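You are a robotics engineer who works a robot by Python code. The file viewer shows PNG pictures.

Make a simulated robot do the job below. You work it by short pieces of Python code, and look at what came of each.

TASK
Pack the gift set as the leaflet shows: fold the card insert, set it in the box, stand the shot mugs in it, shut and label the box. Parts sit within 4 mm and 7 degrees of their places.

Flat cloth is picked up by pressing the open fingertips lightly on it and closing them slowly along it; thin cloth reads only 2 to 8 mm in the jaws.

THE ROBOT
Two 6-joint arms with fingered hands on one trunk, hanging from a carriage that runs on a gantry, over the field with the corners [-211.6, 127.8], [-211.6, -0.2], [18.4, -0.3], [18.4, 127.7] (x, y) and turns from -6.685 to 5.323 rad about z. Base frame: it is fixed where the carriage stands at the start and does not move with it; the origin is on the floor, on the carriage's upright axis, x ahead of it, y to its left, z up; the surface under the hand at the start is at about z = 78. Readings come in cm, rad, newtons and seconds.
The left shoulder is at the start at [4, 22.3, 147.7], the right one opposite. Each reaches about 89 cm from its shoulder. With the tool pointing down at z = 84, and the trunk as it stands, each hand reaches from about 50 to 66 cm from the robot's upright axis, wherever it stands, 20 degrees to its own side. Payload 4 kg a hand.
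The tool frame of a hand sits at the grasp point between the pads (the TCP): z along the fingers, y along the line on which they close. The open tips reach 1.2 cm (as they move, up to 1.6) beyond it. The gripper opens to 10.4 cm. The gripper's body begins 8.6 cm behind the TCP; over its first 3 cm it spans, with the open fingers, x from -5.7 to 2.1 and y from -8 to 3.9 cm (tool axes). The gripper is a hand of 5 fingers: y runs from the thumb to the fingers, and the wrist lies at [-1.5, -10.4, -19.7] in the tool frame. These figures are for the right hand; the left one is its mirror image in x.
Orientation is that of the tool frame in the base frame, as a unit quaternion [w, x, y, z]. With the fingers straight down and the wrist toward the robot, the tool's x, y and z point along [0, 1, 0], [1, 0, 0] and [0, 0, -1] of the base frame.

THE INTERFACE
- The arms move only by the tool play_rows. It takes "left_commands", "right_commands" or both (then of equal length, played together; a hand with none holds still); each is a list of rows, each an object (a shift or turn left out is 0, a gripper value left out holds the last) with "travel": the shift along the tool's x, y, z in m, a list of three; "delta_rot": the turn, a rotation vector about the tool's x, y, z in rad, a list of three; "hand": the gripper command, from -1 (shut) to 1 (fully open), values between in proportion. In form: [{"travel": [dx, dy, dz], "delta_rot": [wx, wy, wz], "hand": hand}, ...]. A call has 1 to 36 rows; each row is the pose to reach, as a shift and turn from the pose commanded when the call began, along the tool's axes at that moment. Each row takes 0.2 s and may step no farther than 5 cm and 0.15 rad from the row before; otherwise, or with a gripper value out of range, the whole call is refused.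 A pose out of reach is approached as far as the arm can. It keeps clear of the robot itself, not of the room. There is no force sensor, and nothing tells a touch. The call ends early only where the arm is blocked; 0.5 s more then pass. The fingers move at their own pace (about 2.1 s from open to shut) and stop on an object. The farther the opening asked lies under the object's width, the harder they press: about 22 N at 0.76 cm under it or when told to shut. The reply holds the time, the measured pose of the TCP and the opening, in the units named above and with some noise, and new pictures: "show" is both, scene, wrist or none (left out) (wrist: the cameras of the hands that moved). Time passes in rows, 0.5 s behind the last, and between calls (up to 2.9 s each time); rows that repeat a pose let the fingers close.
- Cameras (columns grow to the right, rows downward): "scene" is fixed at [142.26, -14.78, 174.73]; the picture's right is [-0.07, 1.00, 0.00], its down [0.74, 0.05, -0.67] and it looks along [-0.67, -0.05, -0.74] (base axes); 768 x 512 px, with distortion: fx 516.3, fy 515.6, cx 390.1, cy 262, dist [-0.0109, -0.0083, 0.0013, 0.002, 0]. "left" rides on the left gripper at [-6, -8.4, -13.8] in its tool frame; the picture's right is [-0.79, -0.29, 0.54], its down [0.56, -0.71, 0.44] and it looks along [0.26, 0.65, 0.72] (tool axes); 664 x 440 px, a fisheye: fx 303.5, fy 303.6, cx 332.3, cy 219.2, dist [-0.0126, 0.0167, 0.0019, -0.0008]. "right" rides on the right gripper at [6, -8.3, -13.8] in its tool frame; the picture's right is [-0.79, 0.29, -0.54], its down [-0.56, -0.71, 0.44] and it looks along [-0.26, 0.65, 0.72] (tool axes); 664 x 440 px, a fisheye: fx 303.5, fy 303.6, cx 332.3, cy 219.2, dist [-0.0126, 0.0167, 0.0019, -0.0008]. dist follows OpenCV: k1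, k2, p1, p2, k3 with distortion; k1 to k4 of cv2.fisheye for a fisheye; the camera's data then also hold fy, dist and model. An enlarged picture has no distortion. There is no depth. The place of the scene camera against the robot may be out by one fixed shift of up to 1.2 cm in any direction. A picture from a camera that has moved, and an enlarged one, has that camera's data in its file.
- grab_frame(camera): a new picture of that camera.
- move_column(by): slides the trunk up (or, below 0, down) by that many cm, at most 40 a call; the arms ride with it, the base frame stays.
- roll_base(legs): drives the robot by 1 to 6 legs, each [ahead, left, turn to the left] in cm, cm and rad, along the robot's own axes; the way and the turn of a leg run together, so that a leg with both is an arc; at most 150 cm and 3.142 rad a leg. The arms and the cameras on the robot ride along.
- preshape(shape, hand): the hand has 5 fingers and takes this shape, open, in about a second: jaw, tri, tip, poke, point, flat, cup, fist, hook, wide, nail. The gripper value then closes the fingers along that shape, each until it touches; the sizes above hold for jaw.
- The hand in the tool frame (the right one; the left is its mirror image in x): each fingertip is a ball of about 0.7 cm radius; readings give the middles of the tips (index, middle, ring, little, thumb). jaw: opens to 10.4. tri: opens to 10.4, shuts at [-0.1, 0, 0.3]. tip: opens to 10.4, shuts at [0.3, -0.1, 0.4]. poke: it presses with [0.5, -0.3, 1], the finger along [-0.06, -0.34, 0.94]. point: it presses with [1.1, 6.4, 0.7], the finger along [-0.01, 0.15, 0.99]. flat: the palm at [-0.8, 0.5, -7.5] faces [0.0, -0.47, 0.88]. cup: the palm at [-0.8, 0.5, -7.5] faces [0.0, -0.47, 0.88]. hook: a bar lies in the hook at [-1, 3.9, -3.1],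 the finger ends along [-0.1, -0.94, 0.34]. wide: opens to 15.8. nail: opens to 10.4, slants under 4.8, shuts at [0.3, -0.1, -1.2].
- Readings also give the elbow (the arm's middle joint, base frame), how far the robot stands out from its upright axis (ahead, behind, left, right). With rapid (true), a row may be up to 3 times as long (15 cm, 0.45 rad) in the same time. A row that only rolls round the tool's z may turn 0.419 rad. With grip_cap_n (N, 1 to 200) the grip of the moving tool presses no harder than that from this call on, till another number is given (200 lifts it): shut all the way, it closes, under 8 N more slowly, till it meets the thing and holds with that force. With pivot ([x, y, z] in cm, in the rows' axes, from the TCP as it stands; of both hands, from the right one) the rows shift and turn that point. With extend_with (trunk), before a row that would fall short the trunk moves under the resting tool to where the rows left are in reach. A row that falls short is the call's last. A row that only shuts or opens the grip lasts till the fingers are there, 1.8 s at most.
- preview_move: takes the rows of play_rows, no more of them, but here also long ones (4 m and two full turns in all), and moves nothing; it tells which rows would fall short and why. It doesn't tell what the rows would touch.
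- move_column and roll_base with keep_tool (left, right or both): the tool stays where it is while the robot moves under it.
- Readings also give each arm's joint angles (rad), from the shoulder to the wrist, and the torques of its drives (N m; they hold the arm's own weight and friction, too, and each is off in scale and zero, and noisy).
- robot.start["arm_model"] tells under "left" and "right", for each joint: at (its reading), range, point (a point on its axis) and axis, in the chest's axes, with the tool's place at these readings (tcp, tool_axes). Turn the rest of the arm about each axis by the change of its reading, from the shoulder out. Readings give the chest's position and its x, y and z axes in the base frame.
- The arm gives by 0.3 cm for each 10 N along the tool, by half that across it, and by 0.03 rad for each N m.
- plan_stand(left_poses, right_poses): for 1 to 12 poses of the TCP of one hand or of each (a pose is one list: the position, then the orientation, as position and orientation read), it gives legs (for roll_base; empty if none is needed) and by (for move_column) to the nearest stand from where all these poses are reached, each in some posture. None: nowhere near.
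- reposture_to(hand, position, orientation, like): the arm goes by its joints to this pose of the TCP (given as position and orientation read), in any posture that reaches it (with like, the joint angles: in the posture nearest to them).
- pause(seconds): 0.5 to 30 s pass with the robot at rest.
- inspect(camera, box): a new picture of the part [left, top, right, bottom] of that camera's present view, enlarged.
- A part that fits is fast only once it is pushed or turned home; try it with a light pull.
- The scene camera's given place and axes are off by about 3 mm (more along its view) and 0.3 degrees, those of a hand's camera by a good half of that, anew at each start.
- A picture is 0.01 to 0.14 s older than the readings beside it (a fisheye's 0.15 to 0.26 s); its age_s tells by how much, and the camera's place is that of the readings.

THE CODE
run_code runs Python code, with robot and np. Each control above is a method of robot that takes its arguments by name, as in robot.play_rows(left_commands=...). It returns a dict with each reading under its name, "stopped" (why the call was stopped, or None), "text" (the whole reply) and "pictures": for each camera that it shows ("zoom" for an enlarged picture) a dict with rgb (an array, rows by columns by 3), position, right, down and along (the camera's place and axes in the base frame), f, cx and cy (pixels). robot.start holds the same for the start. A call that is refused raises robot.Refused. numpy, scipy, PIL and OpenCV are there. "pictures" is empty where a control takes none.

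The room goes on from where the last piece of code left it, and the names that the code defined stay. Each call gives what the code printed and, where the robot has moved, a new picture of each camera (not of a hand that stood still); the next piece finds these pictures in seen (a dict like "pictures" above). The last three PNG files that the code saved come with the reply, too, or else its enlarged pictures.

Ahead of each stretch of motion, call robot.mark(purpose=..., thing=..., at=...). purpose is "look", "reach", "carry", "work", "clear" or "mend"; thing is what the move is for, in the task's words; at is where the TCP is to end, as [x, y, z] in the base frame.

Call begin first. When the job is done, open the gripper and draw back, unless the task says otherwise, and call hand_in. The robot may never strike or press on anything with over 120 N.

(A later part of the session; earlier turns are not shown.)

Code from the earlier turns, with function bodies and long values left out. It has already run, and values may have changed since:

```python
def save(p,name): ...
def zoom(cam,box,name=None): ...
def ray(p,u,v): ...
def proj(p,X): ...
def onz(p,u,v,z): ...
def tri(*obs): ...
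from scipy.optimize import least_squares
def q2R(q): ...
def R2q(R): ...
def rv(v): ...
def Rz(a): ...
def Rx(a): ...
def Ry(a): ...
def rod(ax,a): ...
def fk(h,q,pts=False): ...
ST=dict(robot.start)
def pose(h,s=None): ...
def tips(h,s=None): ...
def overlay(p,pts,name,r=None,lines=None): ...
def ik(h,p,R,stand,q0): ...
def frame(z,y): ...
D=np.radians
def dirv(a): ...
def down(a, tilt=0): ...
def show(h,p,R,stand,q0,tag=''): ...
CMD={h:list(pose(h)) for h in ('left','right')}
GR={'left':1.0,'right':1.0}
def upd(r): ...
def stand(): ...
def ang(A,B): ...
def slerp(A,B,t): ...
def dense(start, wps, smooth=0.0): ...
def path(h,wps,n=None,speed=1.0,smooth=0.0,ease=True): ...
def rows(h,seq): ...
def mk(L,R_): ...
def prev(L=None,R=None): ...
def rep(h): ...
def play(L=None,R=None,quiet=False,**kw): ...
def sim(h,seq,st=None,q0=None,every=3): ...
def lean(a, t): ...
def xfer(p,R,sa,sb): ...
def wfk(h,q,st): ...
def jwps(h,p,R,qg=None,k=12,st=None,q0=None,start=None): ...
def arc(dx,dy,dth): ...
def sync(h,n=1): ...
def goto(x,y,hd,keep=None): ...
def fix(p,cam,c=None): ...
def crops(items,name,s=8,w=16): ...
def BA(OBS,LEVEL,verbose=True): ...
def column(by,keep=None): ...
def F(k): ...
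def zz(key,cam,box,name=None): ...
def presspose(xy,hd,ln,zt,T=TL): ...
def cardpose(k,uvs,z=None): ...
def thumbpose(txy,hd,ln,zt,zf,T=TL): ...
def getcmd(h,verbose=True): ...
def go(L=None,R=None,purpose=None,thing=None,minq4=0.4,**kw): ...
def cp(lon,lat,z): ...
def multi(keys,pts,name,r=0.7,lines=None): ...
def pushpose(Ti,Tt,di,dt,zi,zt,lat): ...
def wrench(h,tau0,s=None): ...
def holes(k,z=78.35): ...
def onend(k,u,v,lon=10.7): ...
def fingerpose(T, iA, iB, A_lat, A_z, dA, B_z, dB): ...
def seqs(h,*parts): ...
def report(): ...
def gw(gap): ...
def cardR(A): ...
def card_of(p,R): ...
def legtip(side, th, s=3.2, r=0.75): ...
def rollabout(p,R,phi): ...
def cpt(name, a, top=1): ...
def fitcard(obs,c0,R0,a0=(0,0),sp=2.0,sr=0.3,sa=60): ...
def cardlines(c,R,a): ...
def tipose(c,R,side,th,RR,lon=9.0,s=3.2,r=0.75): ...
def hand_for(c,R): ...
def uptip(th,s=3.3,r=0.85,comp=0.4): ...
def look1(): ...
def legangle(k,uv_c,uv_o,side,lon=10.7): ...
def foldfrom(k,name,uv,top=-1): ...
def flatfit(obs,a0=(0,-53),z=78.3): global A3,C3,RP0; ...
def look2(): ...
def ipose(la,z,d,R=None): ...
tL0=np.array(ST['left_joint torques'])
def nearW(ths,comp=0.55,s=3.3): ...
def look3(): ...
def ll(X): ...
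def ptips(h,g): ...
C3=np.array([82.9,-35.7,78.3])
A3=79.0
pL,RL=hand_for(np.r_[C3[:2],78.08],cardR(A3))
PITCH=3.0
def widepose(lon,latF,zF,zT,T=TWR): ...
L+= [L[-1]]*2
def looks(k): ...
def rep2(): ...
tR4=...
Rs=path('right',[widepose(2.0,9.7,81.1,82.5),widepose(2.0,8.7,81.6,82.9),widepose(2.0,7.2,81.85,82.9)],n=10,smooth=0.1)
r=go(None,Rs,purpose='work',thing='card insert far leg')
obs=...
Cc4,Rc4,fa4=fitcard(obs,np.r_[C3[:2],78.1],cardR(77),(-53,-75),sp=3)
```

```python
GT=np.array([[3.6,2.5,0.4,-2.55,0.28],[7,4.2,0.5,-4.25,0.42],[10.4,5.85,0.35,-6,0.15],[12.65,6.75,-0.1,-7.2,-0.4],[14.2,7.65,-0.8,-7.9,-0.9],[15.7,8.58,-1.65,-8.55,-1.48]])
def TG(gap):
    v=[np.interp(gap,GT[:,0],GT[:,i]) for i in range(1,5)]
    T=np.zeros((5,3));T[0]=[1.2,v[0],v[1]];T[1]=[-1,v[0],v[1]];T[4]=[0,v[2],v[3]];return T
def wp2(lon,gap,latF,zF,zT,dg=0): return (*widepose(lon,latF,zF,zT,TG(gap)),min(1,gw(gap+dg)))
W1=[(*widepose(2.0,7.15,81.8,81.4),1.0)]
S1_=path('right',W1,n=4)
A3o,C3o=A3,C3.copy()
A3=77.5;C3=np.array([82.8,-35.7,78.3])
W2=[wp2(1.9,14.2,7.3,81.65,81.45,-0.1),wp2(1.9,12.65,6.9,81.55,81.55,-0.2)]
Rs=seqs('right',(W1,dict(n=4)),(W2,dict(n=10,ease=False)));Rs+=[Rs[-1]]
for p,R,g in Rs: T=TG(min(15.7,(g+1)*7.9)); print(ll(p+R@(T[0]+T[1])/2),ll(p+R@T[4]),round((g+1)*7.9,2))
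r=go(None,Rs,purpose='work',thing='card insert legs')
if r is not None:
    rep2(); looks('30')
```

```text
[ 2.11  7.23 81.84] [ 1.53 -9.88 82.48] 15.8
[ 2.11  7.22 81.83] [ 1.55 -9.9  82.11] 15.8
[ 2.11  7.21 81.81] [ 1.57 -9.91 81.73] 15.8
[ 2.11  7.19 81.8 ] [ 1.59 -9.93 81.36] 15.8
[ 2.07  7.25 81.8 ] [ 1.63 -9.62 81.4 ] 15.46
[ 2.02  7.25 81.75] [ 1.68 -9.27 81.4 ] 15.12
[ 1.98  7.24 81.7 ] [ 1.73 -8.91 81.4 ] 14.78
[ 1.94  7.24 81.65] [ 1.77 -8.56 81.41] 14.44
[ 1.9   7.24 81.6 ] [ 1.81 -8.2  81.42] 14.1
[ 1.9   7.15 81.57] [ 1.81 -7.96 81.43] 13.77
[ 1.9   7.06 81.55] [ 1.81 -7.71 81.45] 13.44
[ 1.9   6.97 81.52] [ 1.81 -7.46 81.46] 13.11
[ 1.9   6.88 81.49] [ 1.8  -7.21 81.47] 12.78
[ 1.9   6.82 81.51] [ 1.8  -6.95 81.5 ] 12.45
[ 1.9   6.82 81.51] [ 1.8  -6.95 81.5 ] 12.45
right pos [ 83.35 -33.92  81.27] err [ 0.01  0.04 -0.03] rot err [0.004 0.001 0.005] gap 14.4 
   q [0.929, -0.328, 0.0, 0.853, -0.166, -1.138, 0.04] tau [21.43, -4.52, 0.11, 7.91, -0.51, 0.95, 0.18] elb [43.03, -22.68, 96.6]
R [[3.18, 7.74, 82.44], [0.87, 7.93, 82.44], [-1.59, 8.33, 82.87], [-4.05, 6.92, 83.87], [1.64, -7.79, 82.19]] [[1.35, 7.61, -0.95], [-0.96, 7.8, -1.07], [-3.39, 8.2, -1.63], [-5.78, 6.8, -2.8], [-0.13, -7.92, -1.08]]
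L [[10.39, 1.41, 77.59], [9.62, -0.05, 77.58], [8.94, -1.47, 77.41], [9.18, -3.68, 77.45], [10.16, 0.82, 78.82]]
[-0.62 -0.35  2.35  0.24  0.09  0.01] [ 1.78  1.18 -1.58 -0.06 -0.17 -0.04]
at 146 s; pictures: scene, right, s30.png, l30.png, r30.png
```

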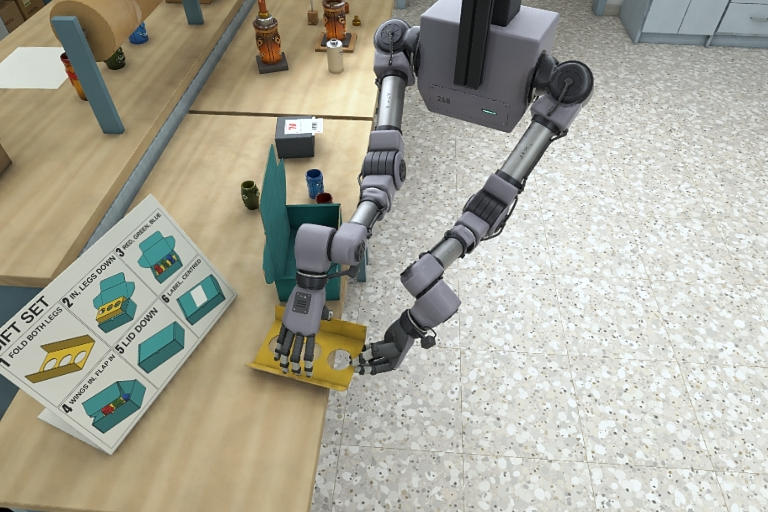

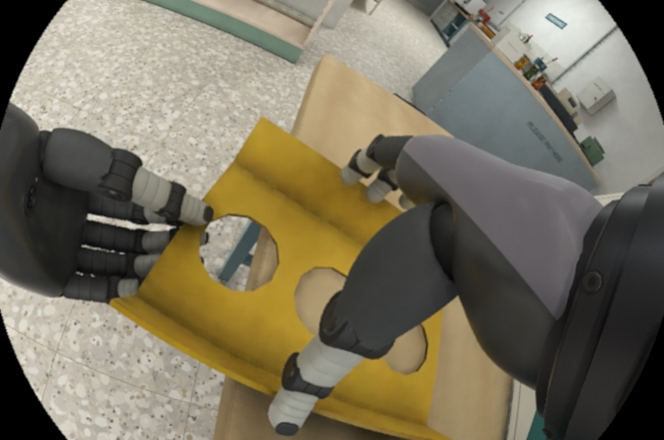

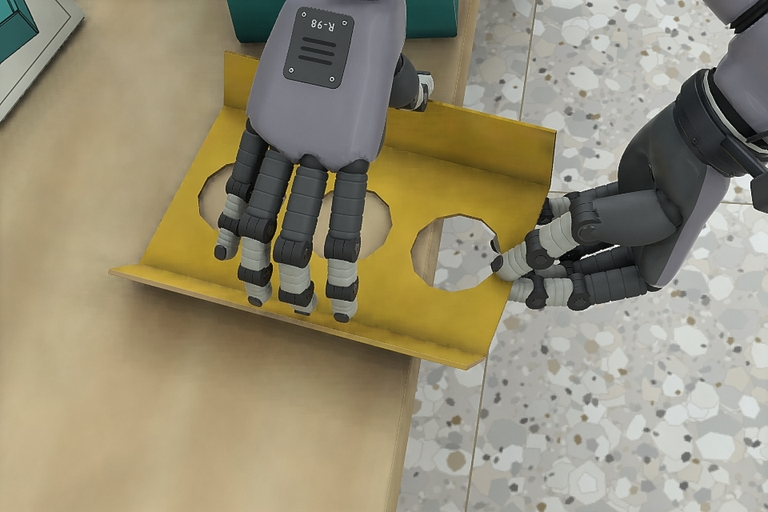

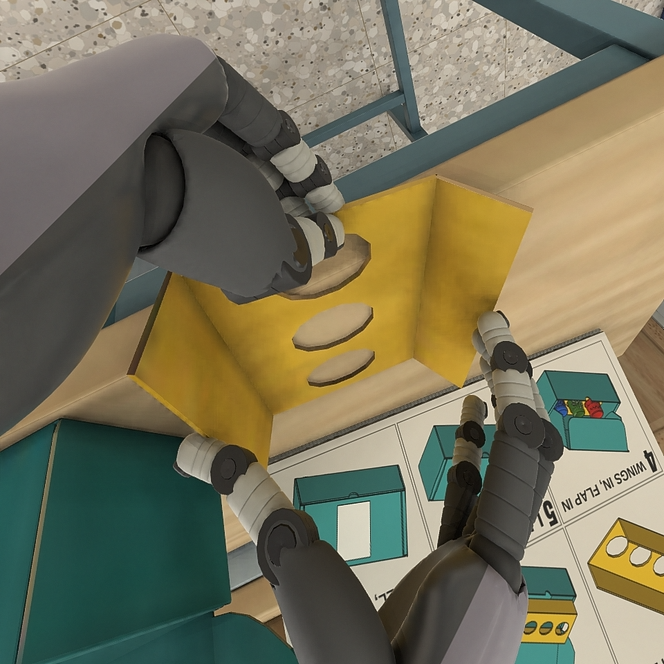

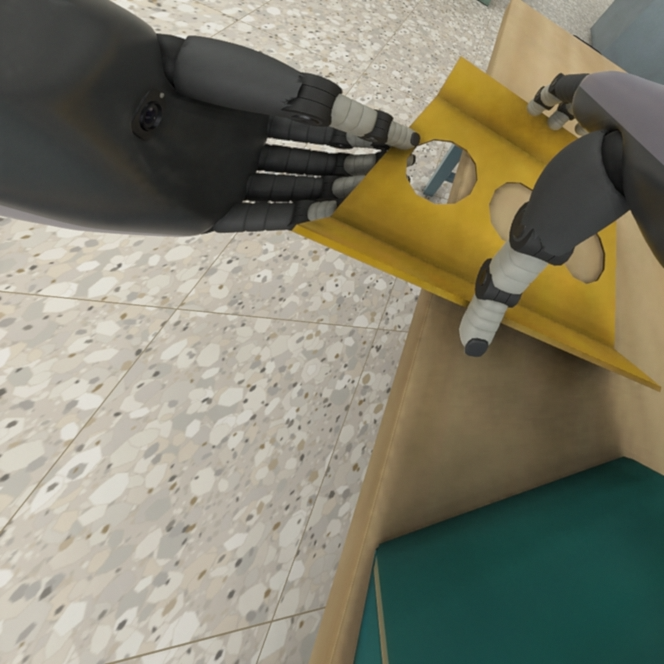

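```python
r=upd(robot.pause(seconds=0.5));rep('right');rep2();looks('31')
```

```text
right pos [ 83.39 -33.9   81.34] err [0.05 0.06 0.04] rot err [0.007 0.    0.006] gap 14.05 
   q [0.932, -0.328, 0.0, 0.852, -0.166, -1.14, 0.04] tau [20.9, -4.67, 0.05, 7.37, -0.4, 1.11, 0.2] elb [42.94, -22.92, 96.8]
R [[3.17, 7.49, 82.35], [0.88, 7.69, 82.1], [-1.55, 8.37, 82.93], [-3.94, 6.73, 83.81], [1.68, -7.54, 82.2]] [[1.3, 7.33, -0.79], [-1.0, 7.51, -0.68], [-3.39, 8.2, -1.63], [-5.71, 6.56, -2.68], [-0.11, -7.71, -1.02]]
L [[10.41, 1.42, 77.6], [9.52, 0.12, 77.52], [8.96, -1.46, 77.41], [9.2, -3.67, 77.46], [10.18, 0.84, 78.83]]
[-0.91 -0.82  1.75  0.25  0.08  0.  ] [ 3.66  1.15 -3.28 -0.07 -0.15 -0.05]
at 149 s; pictures: scene, s31.png, l31.png, r31.png
```

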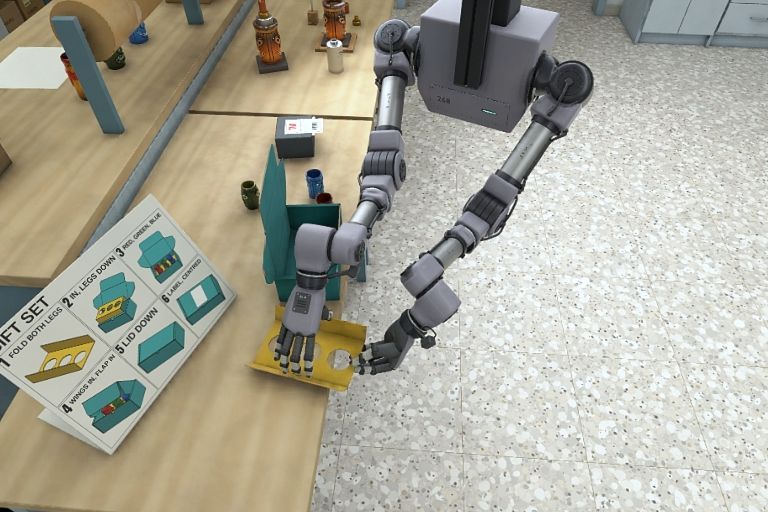

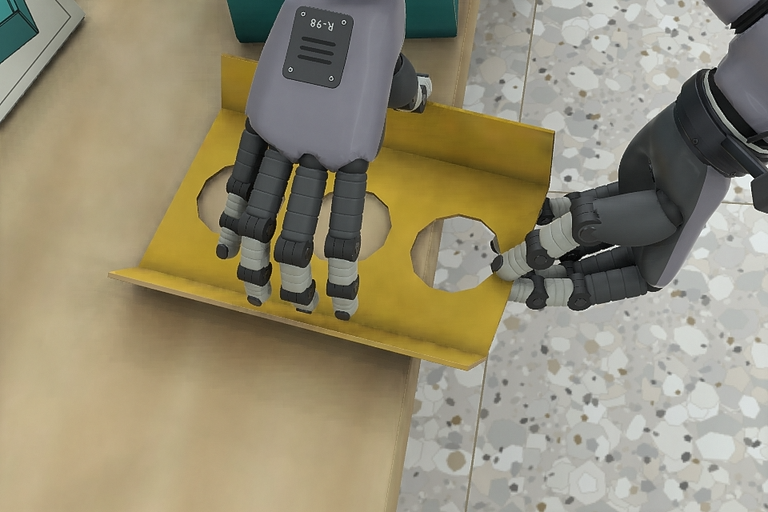

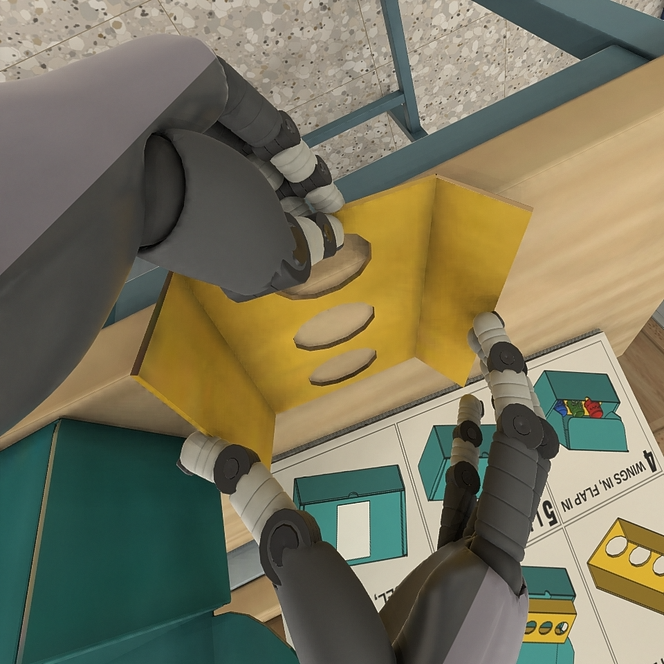

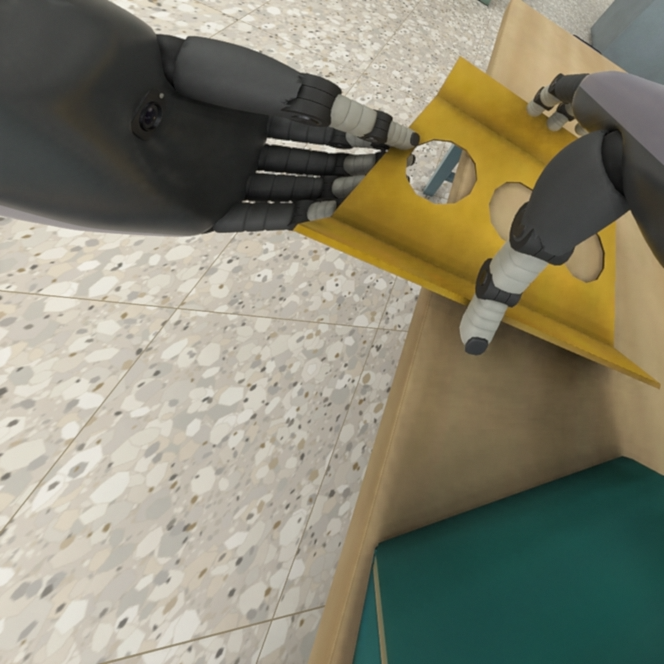

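```python
obs=[('s31','noB',221,56),('s31','noF',555,132),('s31','ncF',549,192),('s31','ncB',222,109),('s31','foB',109,272),('s31','fcB',141,267),('s31','foF',466,366),
('l31','fcF',436,181),('l31','foF',531,211),('l31','foB',461,386),('l31','fcB',416,357),('l31','ncB',275,413),('l31','noF',137,375),
('r31','noF',297,225),('r31','noB',657,383),('r31','ncB',615,348),('r31','foF',461,58)]
Cc4,Rc4,fa4=fitcard(obs,np.r_[C3[:2],78.1],cardR(79),(-78,-53),sp=3)
print(np.degrees(np.arctan2(Rc4[1,0],Rc4[0,0])),Rc4[:,2])
print(((tips('right')-Cc4)@Rc4).round(2), cpt('noF',fa4,-0),cpt('foF',fa4,0))
overlay(F('s31'),list(tips('right')),'o1.png',r=0.7,lines=cardlines(Cc4,Rc4,fa4))
overlay(F('l31'),list(tips('right')),'o2.png',r=0.7,lines=cardlines(Cc4,Rc4,fa4))
```

```text
centre [ 83.17 -35.92  78.17] d [ 0.37 -0.22  0.07] rot [ 0.  -0.2 -0.8] folds [-68.5 -52.7] res 8.6
78.22190685113323 [-0.00023163 -0.00327747  0.9999946 ]
[[ 3.24 -7.12  4.17]
 [ 0.94 -7.29  3.94]
 [-1.5  -7.94  4.77]
 [-3.86 -6.27  5.65]
 [ 1.93  7.93  4.02]] [10.7         7.42724307  3.69287728] [10.7        -8.37508753  3.15855252]
at 149 s; pictures: o1.png, o2.png
```

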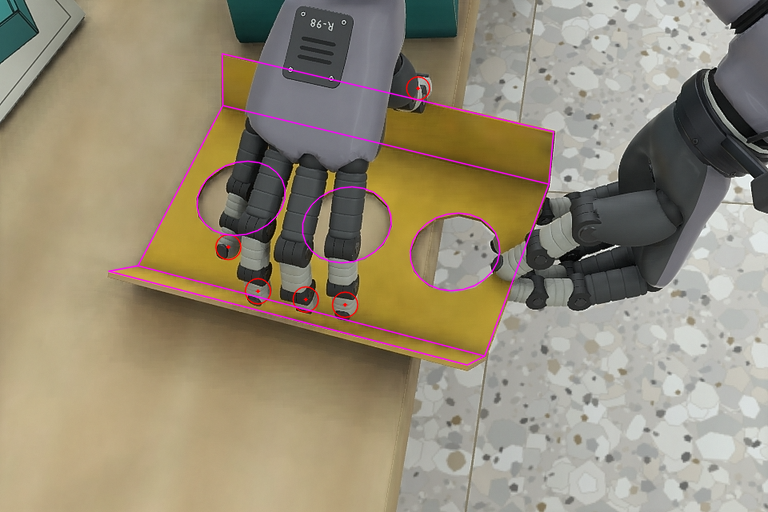

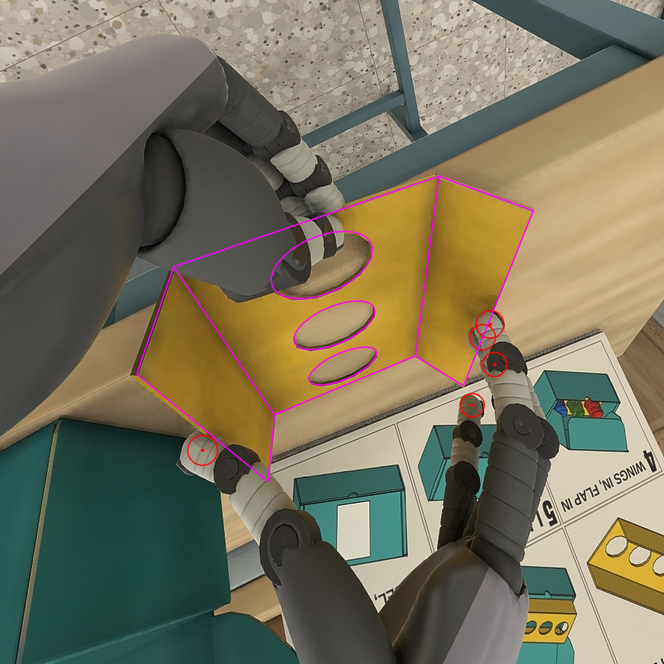

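```python
C3=np.array([83.12,-35.9,78.3]);A3=78.2
ZH=78.2
def legpt(th,s,r):   # ball centre, distance from centre line and height, on outer face of a leg at th deg
    t=D(th); return 5.97+s*np.cos(t)+r*np.sin(t), ZH+s*np.sin(t)-r*np.cos(t)
def tp(Tt,lon,lat,z,tilt,g):
    R=rv(dirv(A3-90)*D(PITCH))@down(A3-90,tilt); return (cp(lon,lat,z)-R@Tt,R,g)
Tt=np.array(ST['right_fingertips'][4]);g_=GR['right']
print(ll(CMD['right'][0]+CMD['right'][1]@Tt), np.degrees(np.arcsin(CMD['right'][1][2,1])))
def nearT(th,tilt,dz=-0.9,dx=-0.35):
    t=D(th)
    if th<=112: u,z=5.97+3.97*np.cos(t)+0.6,ZH+3.97*np.sin(t)+0.25
    else: u,z=legpt(th,3.97-0.0122*(th-112)-0.3*min(1,(th-112)/30),0.65)
    return tp(Tt,1.93,-u+dx,z+dz,tilt,g_)
W=[nearT(72,1,-0.4,-0.15),nearT(85,4),nearT(100,6),nearT(112,8),nearT(128,9,-0.85)]
for w in W+[nearT(150,10),nearT(168,10)]: print(ll(w[0]+w[1]@Tt),ll(w[0]+w[1]@np.array(ST['right_fingertips'][1])));show('right',w[0],w[1],stand(),ST['right_joint angles'])
Rs=path('right',W,n=13,smooth=0.1)
r=go(None,Rs,purpose='work',thing='card insert near leg')
if r is not None:
    rep2(); looks('32')
```

```text
[ 1.88 -7.91 82.15] 1.20879819117977
[ 1.93 -7.95 81.83] [ 1.05  7.28 81.7 ]
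 right err 0.00 q [ 0.92 -0.33  0.85 -0.17 -1.13  0.03] elb [ 43. -23.  97.] wr [ 72. -34. 100.]
[ 1.93 -7.27 81.5 ] [ 1.    7.94 82.18]
 right err 0.00 q [ 0.91 -0.33  0.87 -0.17 -1.08  0.03] elb [ 43. -23.  96.] wr [ 72. -34. 100.]
[ 1.93 -6.23 81.46] [ 0.98  8.94 82.66]
 right err 0.00 q [ 0.92 -0.33  0.83 -0.17 -1.02  0.04] elb [ 43. -23.  97.] wr [ 72. -34. 100.]
[ 1.93 -5.43 81.23] [ 0.95  9.69 82.96]
 right err 0.00 q [ 0.93 -0.32  0.8  -0.17 -0.97  0.04] elb [ 43. -23.  97.] wr [ 73. -34.  99.]
[ 1.93 -4.61 80.6 ] [ 0.93 10.48 82.59]
 right err 0.01 q [ 0.95 -0.32  0.74 -0.17 -0.91  0.05] elb [ 43. -23.  97.] wr [ 73. -34.  99.]
[ 1.93 -3.87 79.47] [ 0.92 11.18 81.72]
 right err 0.00 q [ 0.97 -0.31  0.65 -0.17 -0.83  0.07] elb [ 44. -24.  98.] wr [ 73. -34.  97.]
[ 1.93 -3.53 78.56] [ 0.92 11.51 80.82]
 right err 0.00 q [ 1.   -0.31  0.58 -0.17 -0.78  0.08] elb [ 44. -24.  99.] wr [ 74. -34.  96.]
right pos [ 86.66 -34.62  81.04] err [ 0.02 -0.06  0.24] rot err [0.004 0.008 0.003] gap 14.06 
   q [0.97, -0.318, 0.0, 0.719, -0.162, -0.915, 0.051] tau [18.65, -3.27, 0.05, 6.71, -0.56, 0.83, 0.04] elb [43.75, -23.64, 97.6]
R [[3.19, 10.33, 82.97], [0.9, 10.53, 82.76], [-1.59, 11.09, 83.74], [-3.91, 9.31, 84.34], [1.87, -4.41, 80.79]] [[1.3, 7.33, -0.79], [-1.0, 7.51, -0.68], [-3.43, 8.22, -1.7], [-5.71, 6.56, -2.68], [-0.1, -7.57, -0.88]]
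L [[10.52, 1.22, 77.6], [9.64, -0.1, 77.52], [9.11, -1.68, 77.41], [9.38, -3.89, 77.46], [10.29, 0.63, 78.83]]
[ 1.   -1.54  1.9   0.31  0.12 -0.05] [ 4.19 -0.45 -6.11 -0.09 -0.22  0.02]
at 155 s; pictures: scene, right, s32.png, l32.png, r32.png
```

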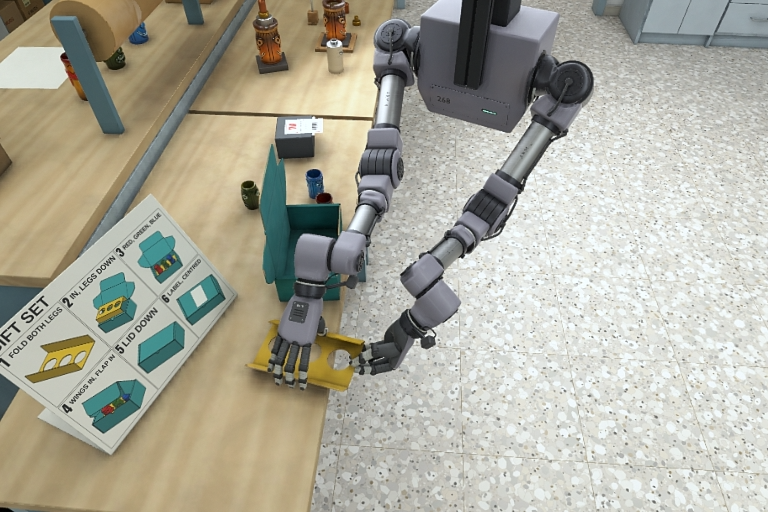

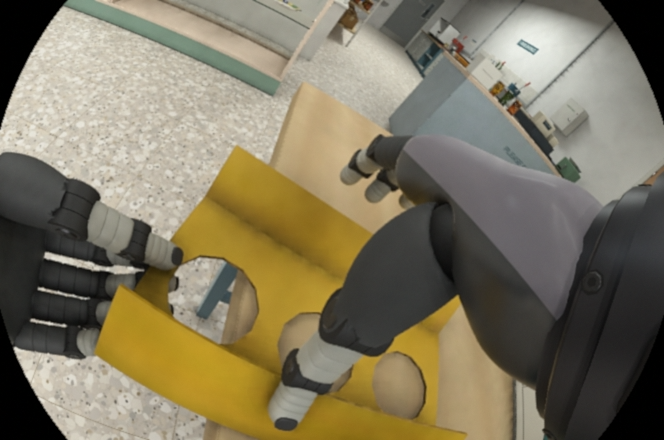

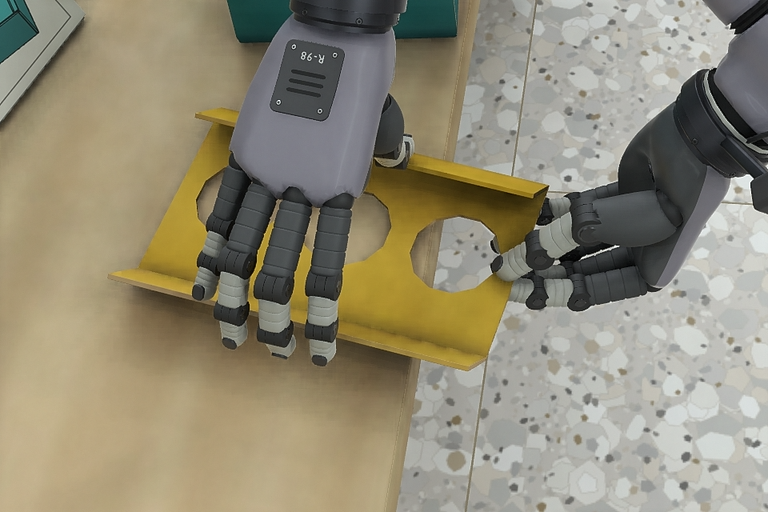

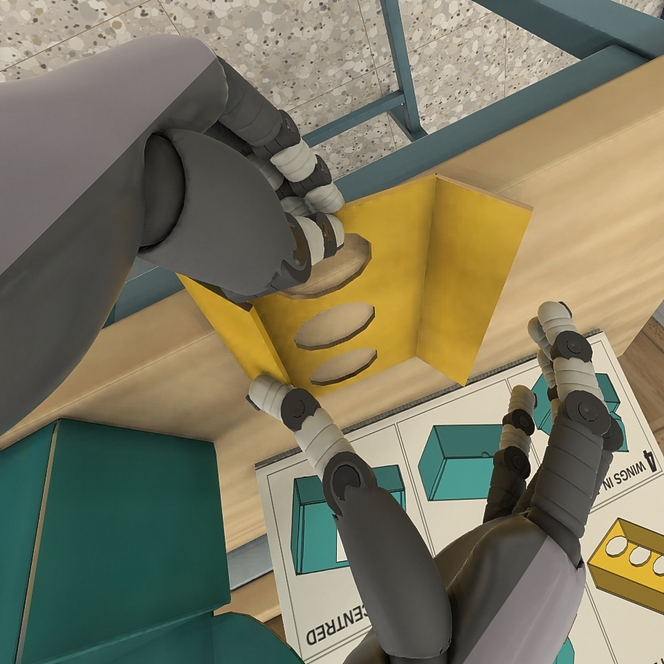

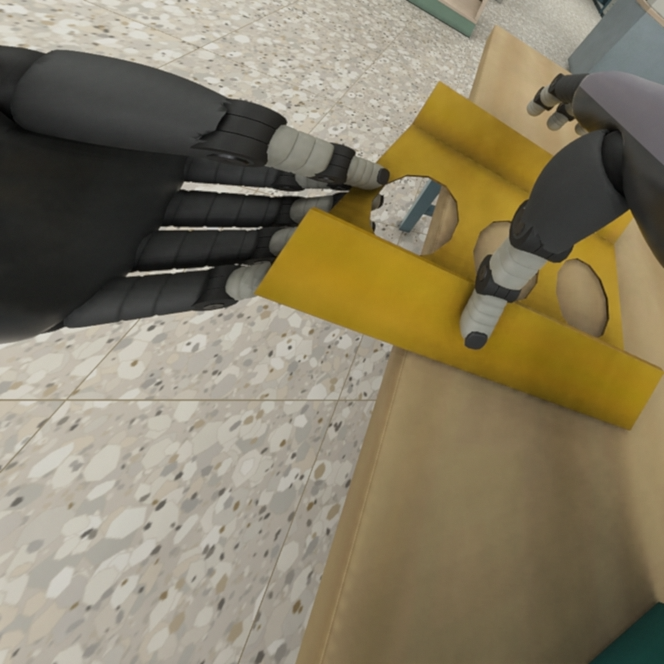

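```python
def foldfrom2(k,name,uv,top=0,a0=120.):
    c=np.r_[C3[:2],78.17];R=cardR(A3)
    s=least_squares(lambda x: proj(F(k),c+R@cpt(name,(-x[0],-x[0]),top))-uv,[a0]);return s.x[0].round(1),s.fun.round(1)
print(foldfrom2('s32','noB',(196,115)),foldfrom2('s32','noF',(532,195)),foldfrom2('r32','noF',(312,209)))
W=[tp(Tt,1.93,-4.0,79.7,10,g_),tp(Tt,1.93,-3.6,79.0,10,g_)]
Rs=path('right',W,n=7,smooth=0.1)
r=go(None,Rs,purpose='work',thing='card insert near leg')
if r is not None:
    rep2(); looks('33')
```

```text
(np.float64(135.8), array([0.3, 0.1])) (np.float64(133.8), array([1.1, 0.2])) (np.float64(137.5), array([1.6, 3.1]))
right pos [ 87.69 -34.79  79.71] err [ 0.07 -0.02  0.37] rot err [0.002 0.01  0.   ] gap 13.7 
   q [1.009, -0.309, 0.0, 0.59, -0.169, -0.81, 0.08] tau [18.89, -4.01, 0.06, 5.63, -0.16, 1.08, 0.13] elb [44.3, -23.85, 98.85]
R [[3.03, 10.84, 81.34], [0.88, 11.28, 81.29], [-1.46, 11.99, 82.35], [-3.83, 10.25, 83.09], [1.83, -2.94, 79.0]] [[1.09, 6.76, -0.48], [-1.06, 7.21, -0.47], [-3.34, 8.1, -1.52], [-5.66, 6.52, -2.65], [-0.23, -7.2, -0.48]]
L [[10.54, 1.21, 77.61], [9.74, -0.14, 77.51], [9.12, -1.68, 77.42], [9.27, -3.82, 77.55], [10.31, 0.62, 78.84]]
[-0.41 -1.2   1.94  0.24  0.11 -0.05] [ 9.02 -0.13 -8.94 -0.03 -0.08  0.01]
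at 160 s; pictures: scene, right, s33.png, l33.png, r33.png
```

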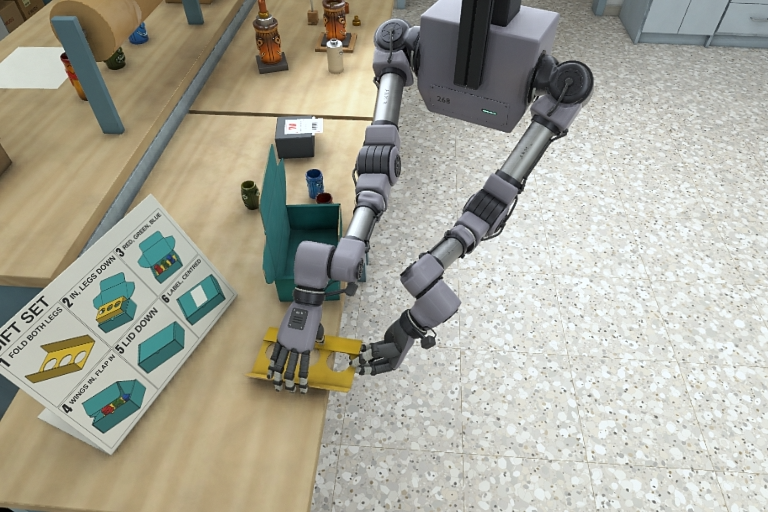

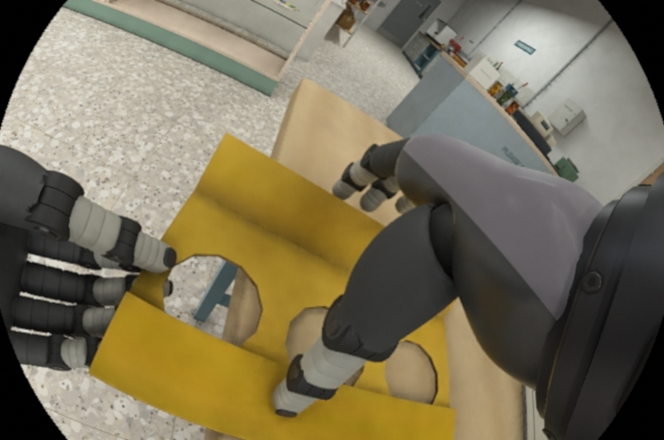

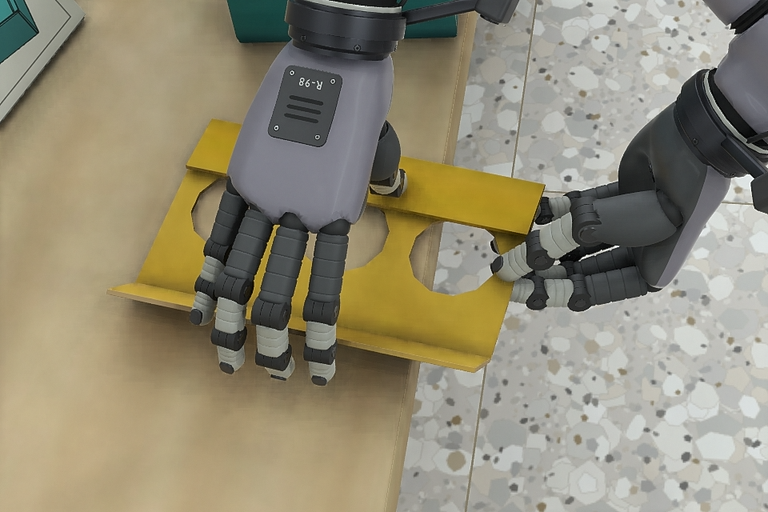

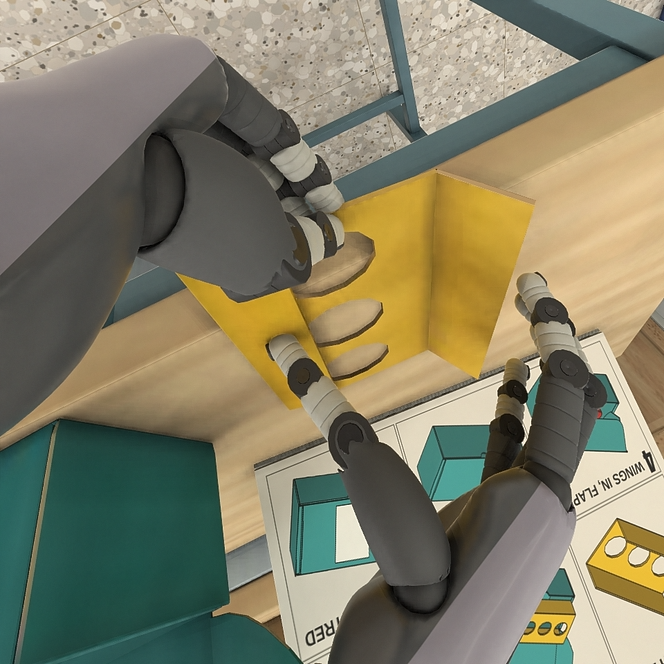

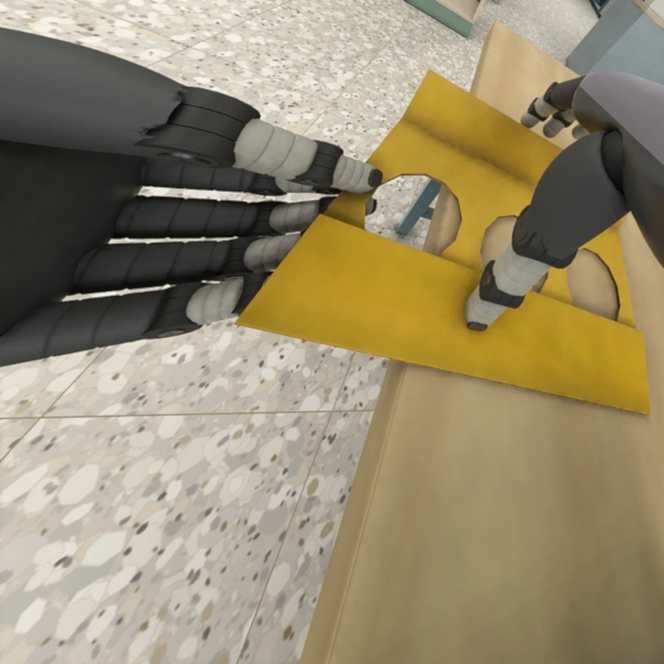

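```python
obs=[('s33','noB',188,165,0),('s33','noF',527,233,0),('s33','ncF',545,184,0),('s33','ncB',213,119,0),('s33','foB',108,291),('s33','fcB',138,281),('s33','foF',473,369),
('l33','fcF',437,175),('l33','foF',534,203),('l33','foB',477,377),('l33','fcB',427,349),('l33','ncB',291,409,0),
('r33','noF',320,214,0),('r33','noB',645,332,0),('r33','ncB',650,412,0),('r33','ncF',238,324,0),('r33','foF',429,70)]
Cc4,Rc4,fa4=fitcard(obs,np.r_[C3[:2],78.1],cardR(80),(-165,-53),sp=3)
print(np.degrees(np.arctan2(Rc4[1,0],Rc4[0,0])),Rc4[:,2])
print(((tips('right')-Cc4)@Rc4).round(2), cpt('noF',fa4,-0),cpt('foF',fa4,0))
overlay(F('s33'),list(tips('right')),'o1.png',r=0.7,lines=cardlines(Cc4,Rc4,fa4))
overlay(F('r33'),list(tips('right')),'o2.png',r=0.7,lines=cardlines(Cc4,Rc4,fa4))
zz('s34','scene',[335,325,380,365],'s34.png')
```

```text
centre [ 83.97 -36.06  78.24] d [ 0.85 -0.16  0.14] rot [0.4 0.2 2. ] folds [-168.8  -54.9] res 11.7
82.02749259017607 [0.00765503 0.00175103 0.99996917]
[[  2.32 -10.12   3.18]
 [  0.15 -10.43   3.12]
 [ -2.24 -10.97   4.18]
 [ -4.48  -9.06   4.89]
 [  2.05   3.68   0.73]] [10.7         2.07507994  0.7684385 ] [10.7        -8.25040626  3.24971496]
at 160 s; pictures: o1.png, o2.png, s34.png
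```

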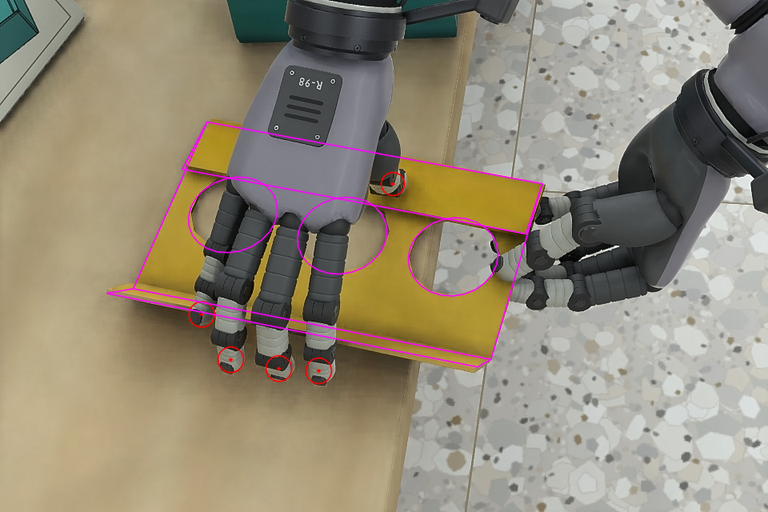

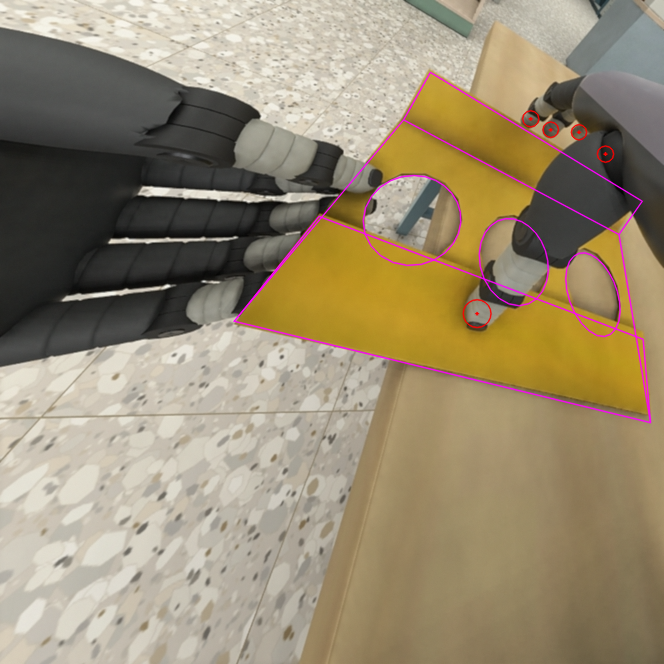

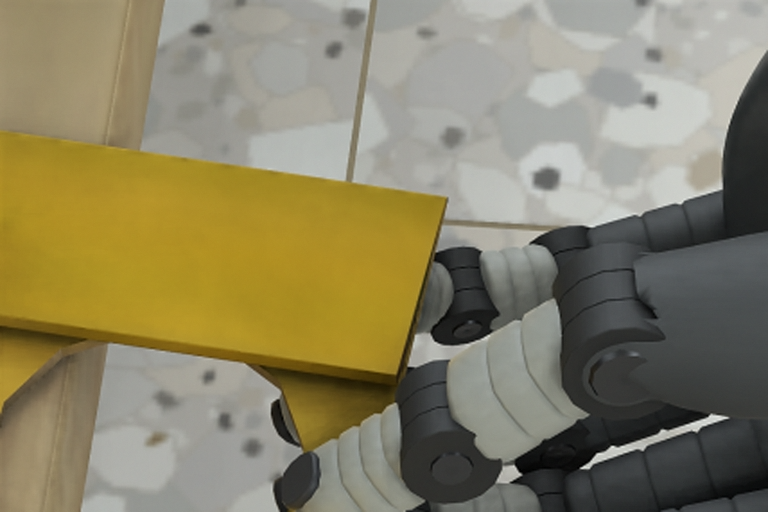

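```python
C3=np.array([83.7,-36.0,78.3]);A3=80.8
Tt=np.array(ST['right_fingertips'][4])
print(ll(CMD['right'][0]+CMD['right'][1]@Tt))
g14=gw(13.9)
Wa=[tp(Tt,1.95,-3.95,79.8,10,g14),tp(Tt,1.95,-4.8,80.8,10,g14),tp(Tt,1.95,-6.05,81.5,9,g14),tp(Tt,1.95,-7.3,81.9,8,g14),tp(Tt,1.95,-7.7,83.2,7,g14)]
TF2=np.array([0,1.9,0.42]);g22=gw(2.3)
Wb=[(cp(1.95,0.5,84.0),rv(dirv(A3-90)*D(PITCH))@down(A3-90,8),gw(11)),tp(TF2,2.4,9.6,84.2,16,g22)]
Rs=seqs('right',(Wa,dict(n=11,smooth=0.1)),(Wb,dict(n=11,smooth=0.2)))
q=sim('right',Rs)
for a in [(9.05,81.1,16),(6.65,81.8,10),(3.4,79.0,1)]: w=tp(TF2,2.4,*a,g22);show('right',w[0],w[1],stand(),q)
r=go(None,Rs,purpose='reach',thing='card insert far leg')
if r is not None:
    rep2(); looks('35')
```

```text
[ 1.97 -3.51 78.55]
   2 [ 87.3 -34.5  80.2] e0.0 [ 0.98 -0.31  0.67 -0.14 -0.85  0.02] elb [ 44. -24.  98.] wr [ 73. -35.  98.]
   5 [ 86.  -34.2  81.8] e0.0 [ 0.92 -0.32  0.84 -0.13 -0.97 -0.02] elb [ 43. -23.  96.] wr [ 72. -34.  99.]
   8 [ 83.8 -33.8  82.8] e0.0 [ 0.86 -0.33  0.99 -0.14 -1.1  -0.04] elb [ 42. -22.  95.] wr [ 71. -34. 101.]
   11 [ 83.7 -33.8  83.7] e0.0 [ 0.87 -0.34  1.01 -0.14 -1.13 -0.04] elb [ 42. -22.  95.] wr [ 71. -34. 102.]
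   14 [ 85.3 -34.2  84. ] e0.0 [ 0.92 -0.33  0.92 -0.13 -1.06 -0.03] elb [ 43. -23.  96.] wr [ 72. -34. 102.]
   17 [ 88.4 -34.5  84. ] e0.0 [ 1.01 -0.32  0.72 -0.12 -0.88  0.  ] elb [ 44. -24.  99.] wr [ 74. -35. 101.]
   20 [ 91.3 -34.8  84.1] e0.0 [ 1.15 -0.3   0.4  -0.11 -0.65  0.06] elb [ 46. -25. 103.] wr [ 76. -35. 100.]
   21 [ 91.6 -34.8  84.1] e0.0 [ 1.19 -0.3   0.32 -0.11 -0.6   0.07] elb [ 46. -25. 104.] wr [ 76. -35. 100.]
right rows 22 worst 0.01 jump 0.12
 right err 0.02 q [ 1.19 -0.3   0.22 -0.12 -0.5   0.08] elb [ 46. -25. 104.] wr [ 75. -35.  97.]
 right err 0.01 q [ 1.07 -0.31  0.55 -0.11 -0.81  0.03] elb [ 45. -24. 101.] wr [ 75. -35.  99.]
 right err 0.01 q [ 1.05 -0.31  0.57 -0.11 -0.98  0.02] elb [ 45. -24. 100.] wr [ 74. -35.  99.]
MODEL right 21 e 0.01 [ 1.19 -0.3   0.    0.32 -0.11 -0.6   0.07]
at 160 s; pictures: none, as the robot has not moved
```

```python
Sa=seqs('right',(Wa,dict(n=11,smooth=0.1)))
dC=np.array([-1.8,0.2,0]);C3=C3+dC
Wb=[(cp(1.95,2.3,84.0),rv(dirv(A3-90)*D(PITCH))@down(A3-90,8),gw(11)),tp(TF2,2.4,9.6,84.0,17,g22)]
Rs=seqs('right',(Wa,dict(n=11,smooth=0.1)),(Wb,dict(n=11,smooth=0.2)))
L=[(*CMD['left'],-1)]*12+path('left',[(CMD['left'][0]+dC,CMD['left'][1])],n=6);L+=[L[-1]]*(len(Rs)-len(L))
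q=sim('right',Rs,every=6)
for a in [(9.05,81.1,17),(6.65,81.8,10),(3.4,79.0,1)]: w=tp(TF2,2.4,*a,g22);show('right',w[0],w[1],stand(),q)
r=go(L,Rs,purpose='reach',thing='card insert far leg')
if r is not None:
    rep2(); looks('35')
```

```text
5 [ 86.  -34.2  81.8] e0.0 [ 0.92 -0.32  0.84 -0.13 -0.97 -0.02] elb [ 43. -23.  96.] wr [ 72. -34.  99.]
   11 [ 83.7 -33.9  83.7] e0.0 [ 0.87 -0.34  1.01 -0.14 -1.13 -0.04] elb [ 42. -22.  95.] wr [ 71. -34. 102.]
   17 [ 87.4 -34.5  83.9] e0.0 [ 0.95 -0.32  0.83 -0.12 -0.92 -0.02] elb [ 43. -23.  97.] wr [ 73. -34. 101.]
   21 [ 89.8 -34.6  83.8] e0.0 [ 1.01 -0.31  0.67 -0.12 -0.76  0.01] elb [ 44. -24.  99.] wr [ 74. -34. 100.]
right rows 22 worst 0.02 jump 0.07
 right err 0.00 q [ 0.97 -0.31  0.65 -0.13 -0.7   0.01] elb [ 44. -24.  98.] wr [ 73. -34.  97.]
 right err 0.01 q [ 0.96 -0.32  0.77 -0.13 -0.92 -0.01] elb [ 43. -23.  97.] wr [ 73. -34.  99.]
 right err 0.00 q [ 0.94 -0.32  0.78 -0.13 -1.08 -0.01] elb [ 43. -23.  97.] wr [ 73. -34.  99.]
left pos [ 83.83 -25.69  78.27] err [ 0.25  0.04 -0.01] rot err [ 0.005 -0.015 -0.005] gap 0.12 
   q [0.583, -0.283, 0.0, 1.26, 0.271, -1.206, 2.307] tau [18.49, -4.44, -0.42, 6.77, -0.19, 0.54, -0.09] elb [45.95, 1.73, 87.62]
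right pos [ 90.   -34.48  83.86] err [0.15 0.17 0.01] rot err [ 0.004 -0.003  0.001] gap 2.74 
   q [1.012, -0.314, 0.0, 0.661, -0.117, -0.75, 0.01] tau [22.45, -3.97, 0.15, 8.43, -0.84, 0.85, 0.1] elb [44.21, -23.68, 98.76]
R [[3.25, 9.48, 83.97], [1.55, 9.62, 84.05], [-0.1, 9.59, 84.25], [-2.24, 9.32, 85.24], [2.58, 5.82, 82.91]] [[0.65, 1.64, 0.43], [-1.04, 1.83, 0.3], [-2.67, 1.88, 0.01], [-4.75, 1.95, -1.13], [-0.07, -2.16, 0.33]]
L [[10.34, 1.02, 77.49], [9.61, -0.36, 77.56], [8.98, -1.9, 77.47], [9.45, -4.16, 77.57], [10.14, 0.42, 78.72]]
[ 1.52 -0.17  0.88  0.23  0.05 -0.01] [ 0.09  0.59  0.35 -0.08 -0.14 -0.02]
at 165 s; pictures: scene, right, left, s35.png, l35.png, r35.png
```

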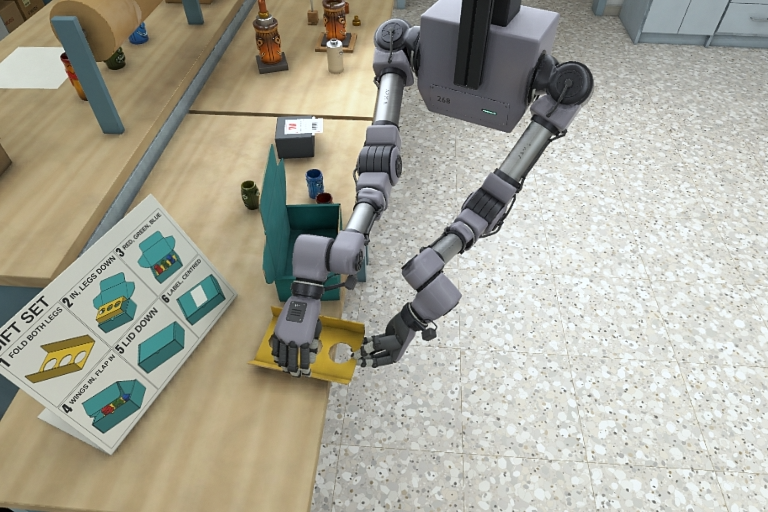

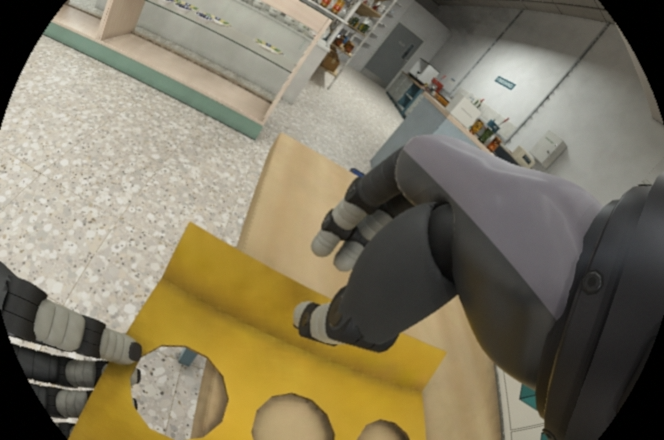

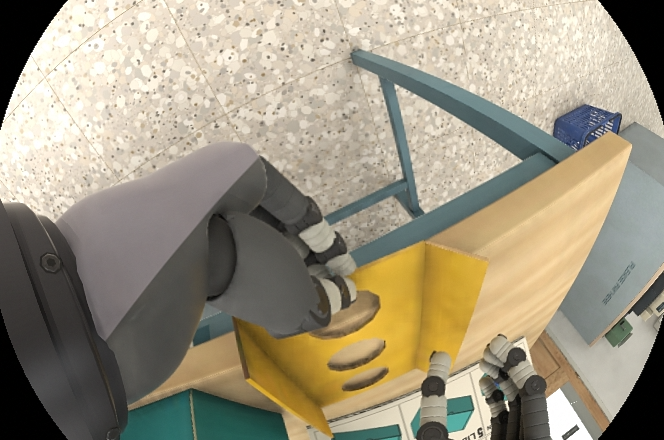

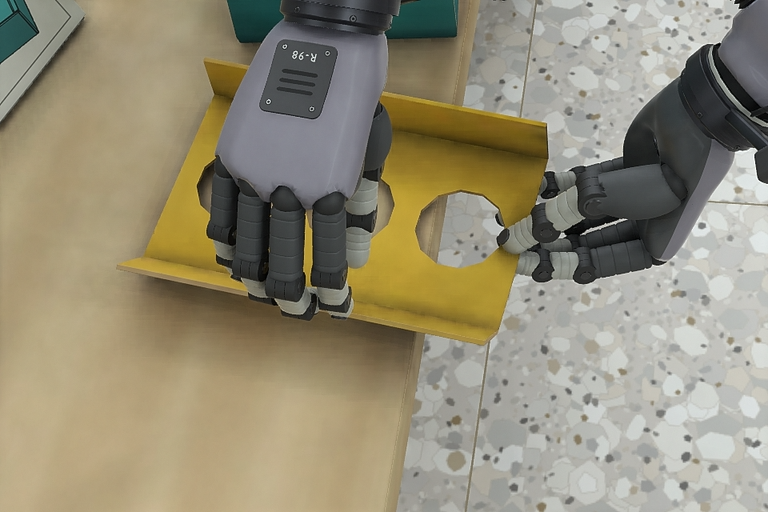

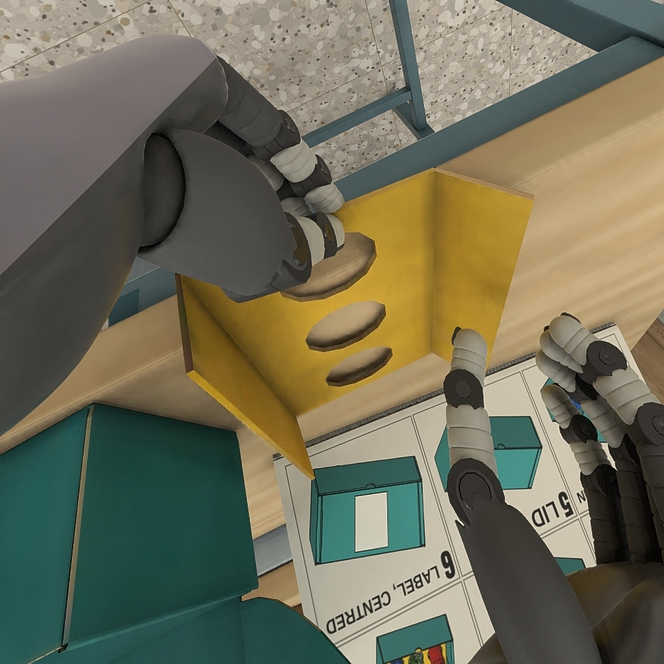

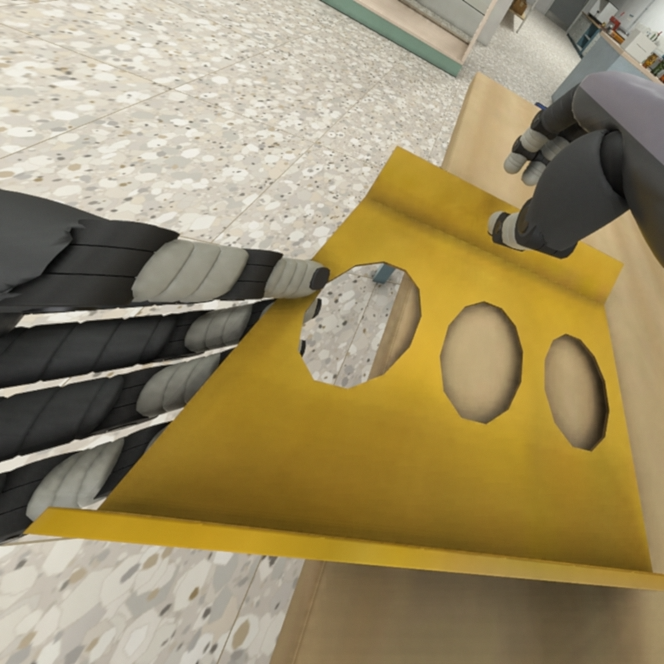

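```python
obs=[('s35','noB',205,60,0.5),('s35','noF',547,125,0.5),('s35','ncF',548,158),('s35','ncB',215,94),('s35','foB',117,267,0.5),('s35','fcB',144,257),('s35','foF',483,342),
('l35','fcF',436,173),('l35','foF',532,199),('l35','fcB',432,353),('l35','ncB',298,416),('l35','noF',192,371),('l35','noB',314,477),
('r35','foF',398,147),('r35','foB',622,264),('r35','fcB',604,302),('r35','fcF',367,197)]
Cc4,Rc4,fa4=fitcard(obs,np.r_[C3[:2],78.1],cardR(81),(-90,-53),sp=3)
print(np.degrees(np.arctan2(Rc4[1,0],Rc4[0,0])),Rc4[:,2])
print(((tips('right')-Cc4)@Rc4).round(2), cpt('noF',fa4,-0),cpt('foF',fa4,0))
overlay(F('s35'),list(tips('right')),'o1.png',r=0.7,lines=cardlines(Cc4,Rc4,fa4))
overlay(F('l35'),list(tips('right')),'o2.png',r=0.7,lines=cardlines(Cc4,Rc4,fa4))
```

```text
centre [ 82.13 -35.95  78.37] d [ 0.23 -0.15  0.27] rot [0.7 1.1 1. ] folds [-92.7 -51.6] res 4.1
82.00932814413011 [0.01577526 0.01776794 0.99971768]
[[ 3.04 -9.22  5.78]
 [ 1.34 -9.33  5.83]
 [-0.3  -9.25  6.  ]
 [-2.46 -8.93  6.94]
 [ 2.48 -5.56  4.66]] [10.7         5.77967921  3.96543541] [10.7        -8.43341081  3.11327917]
at 165 s; pictures: o1.png, o2.png
```

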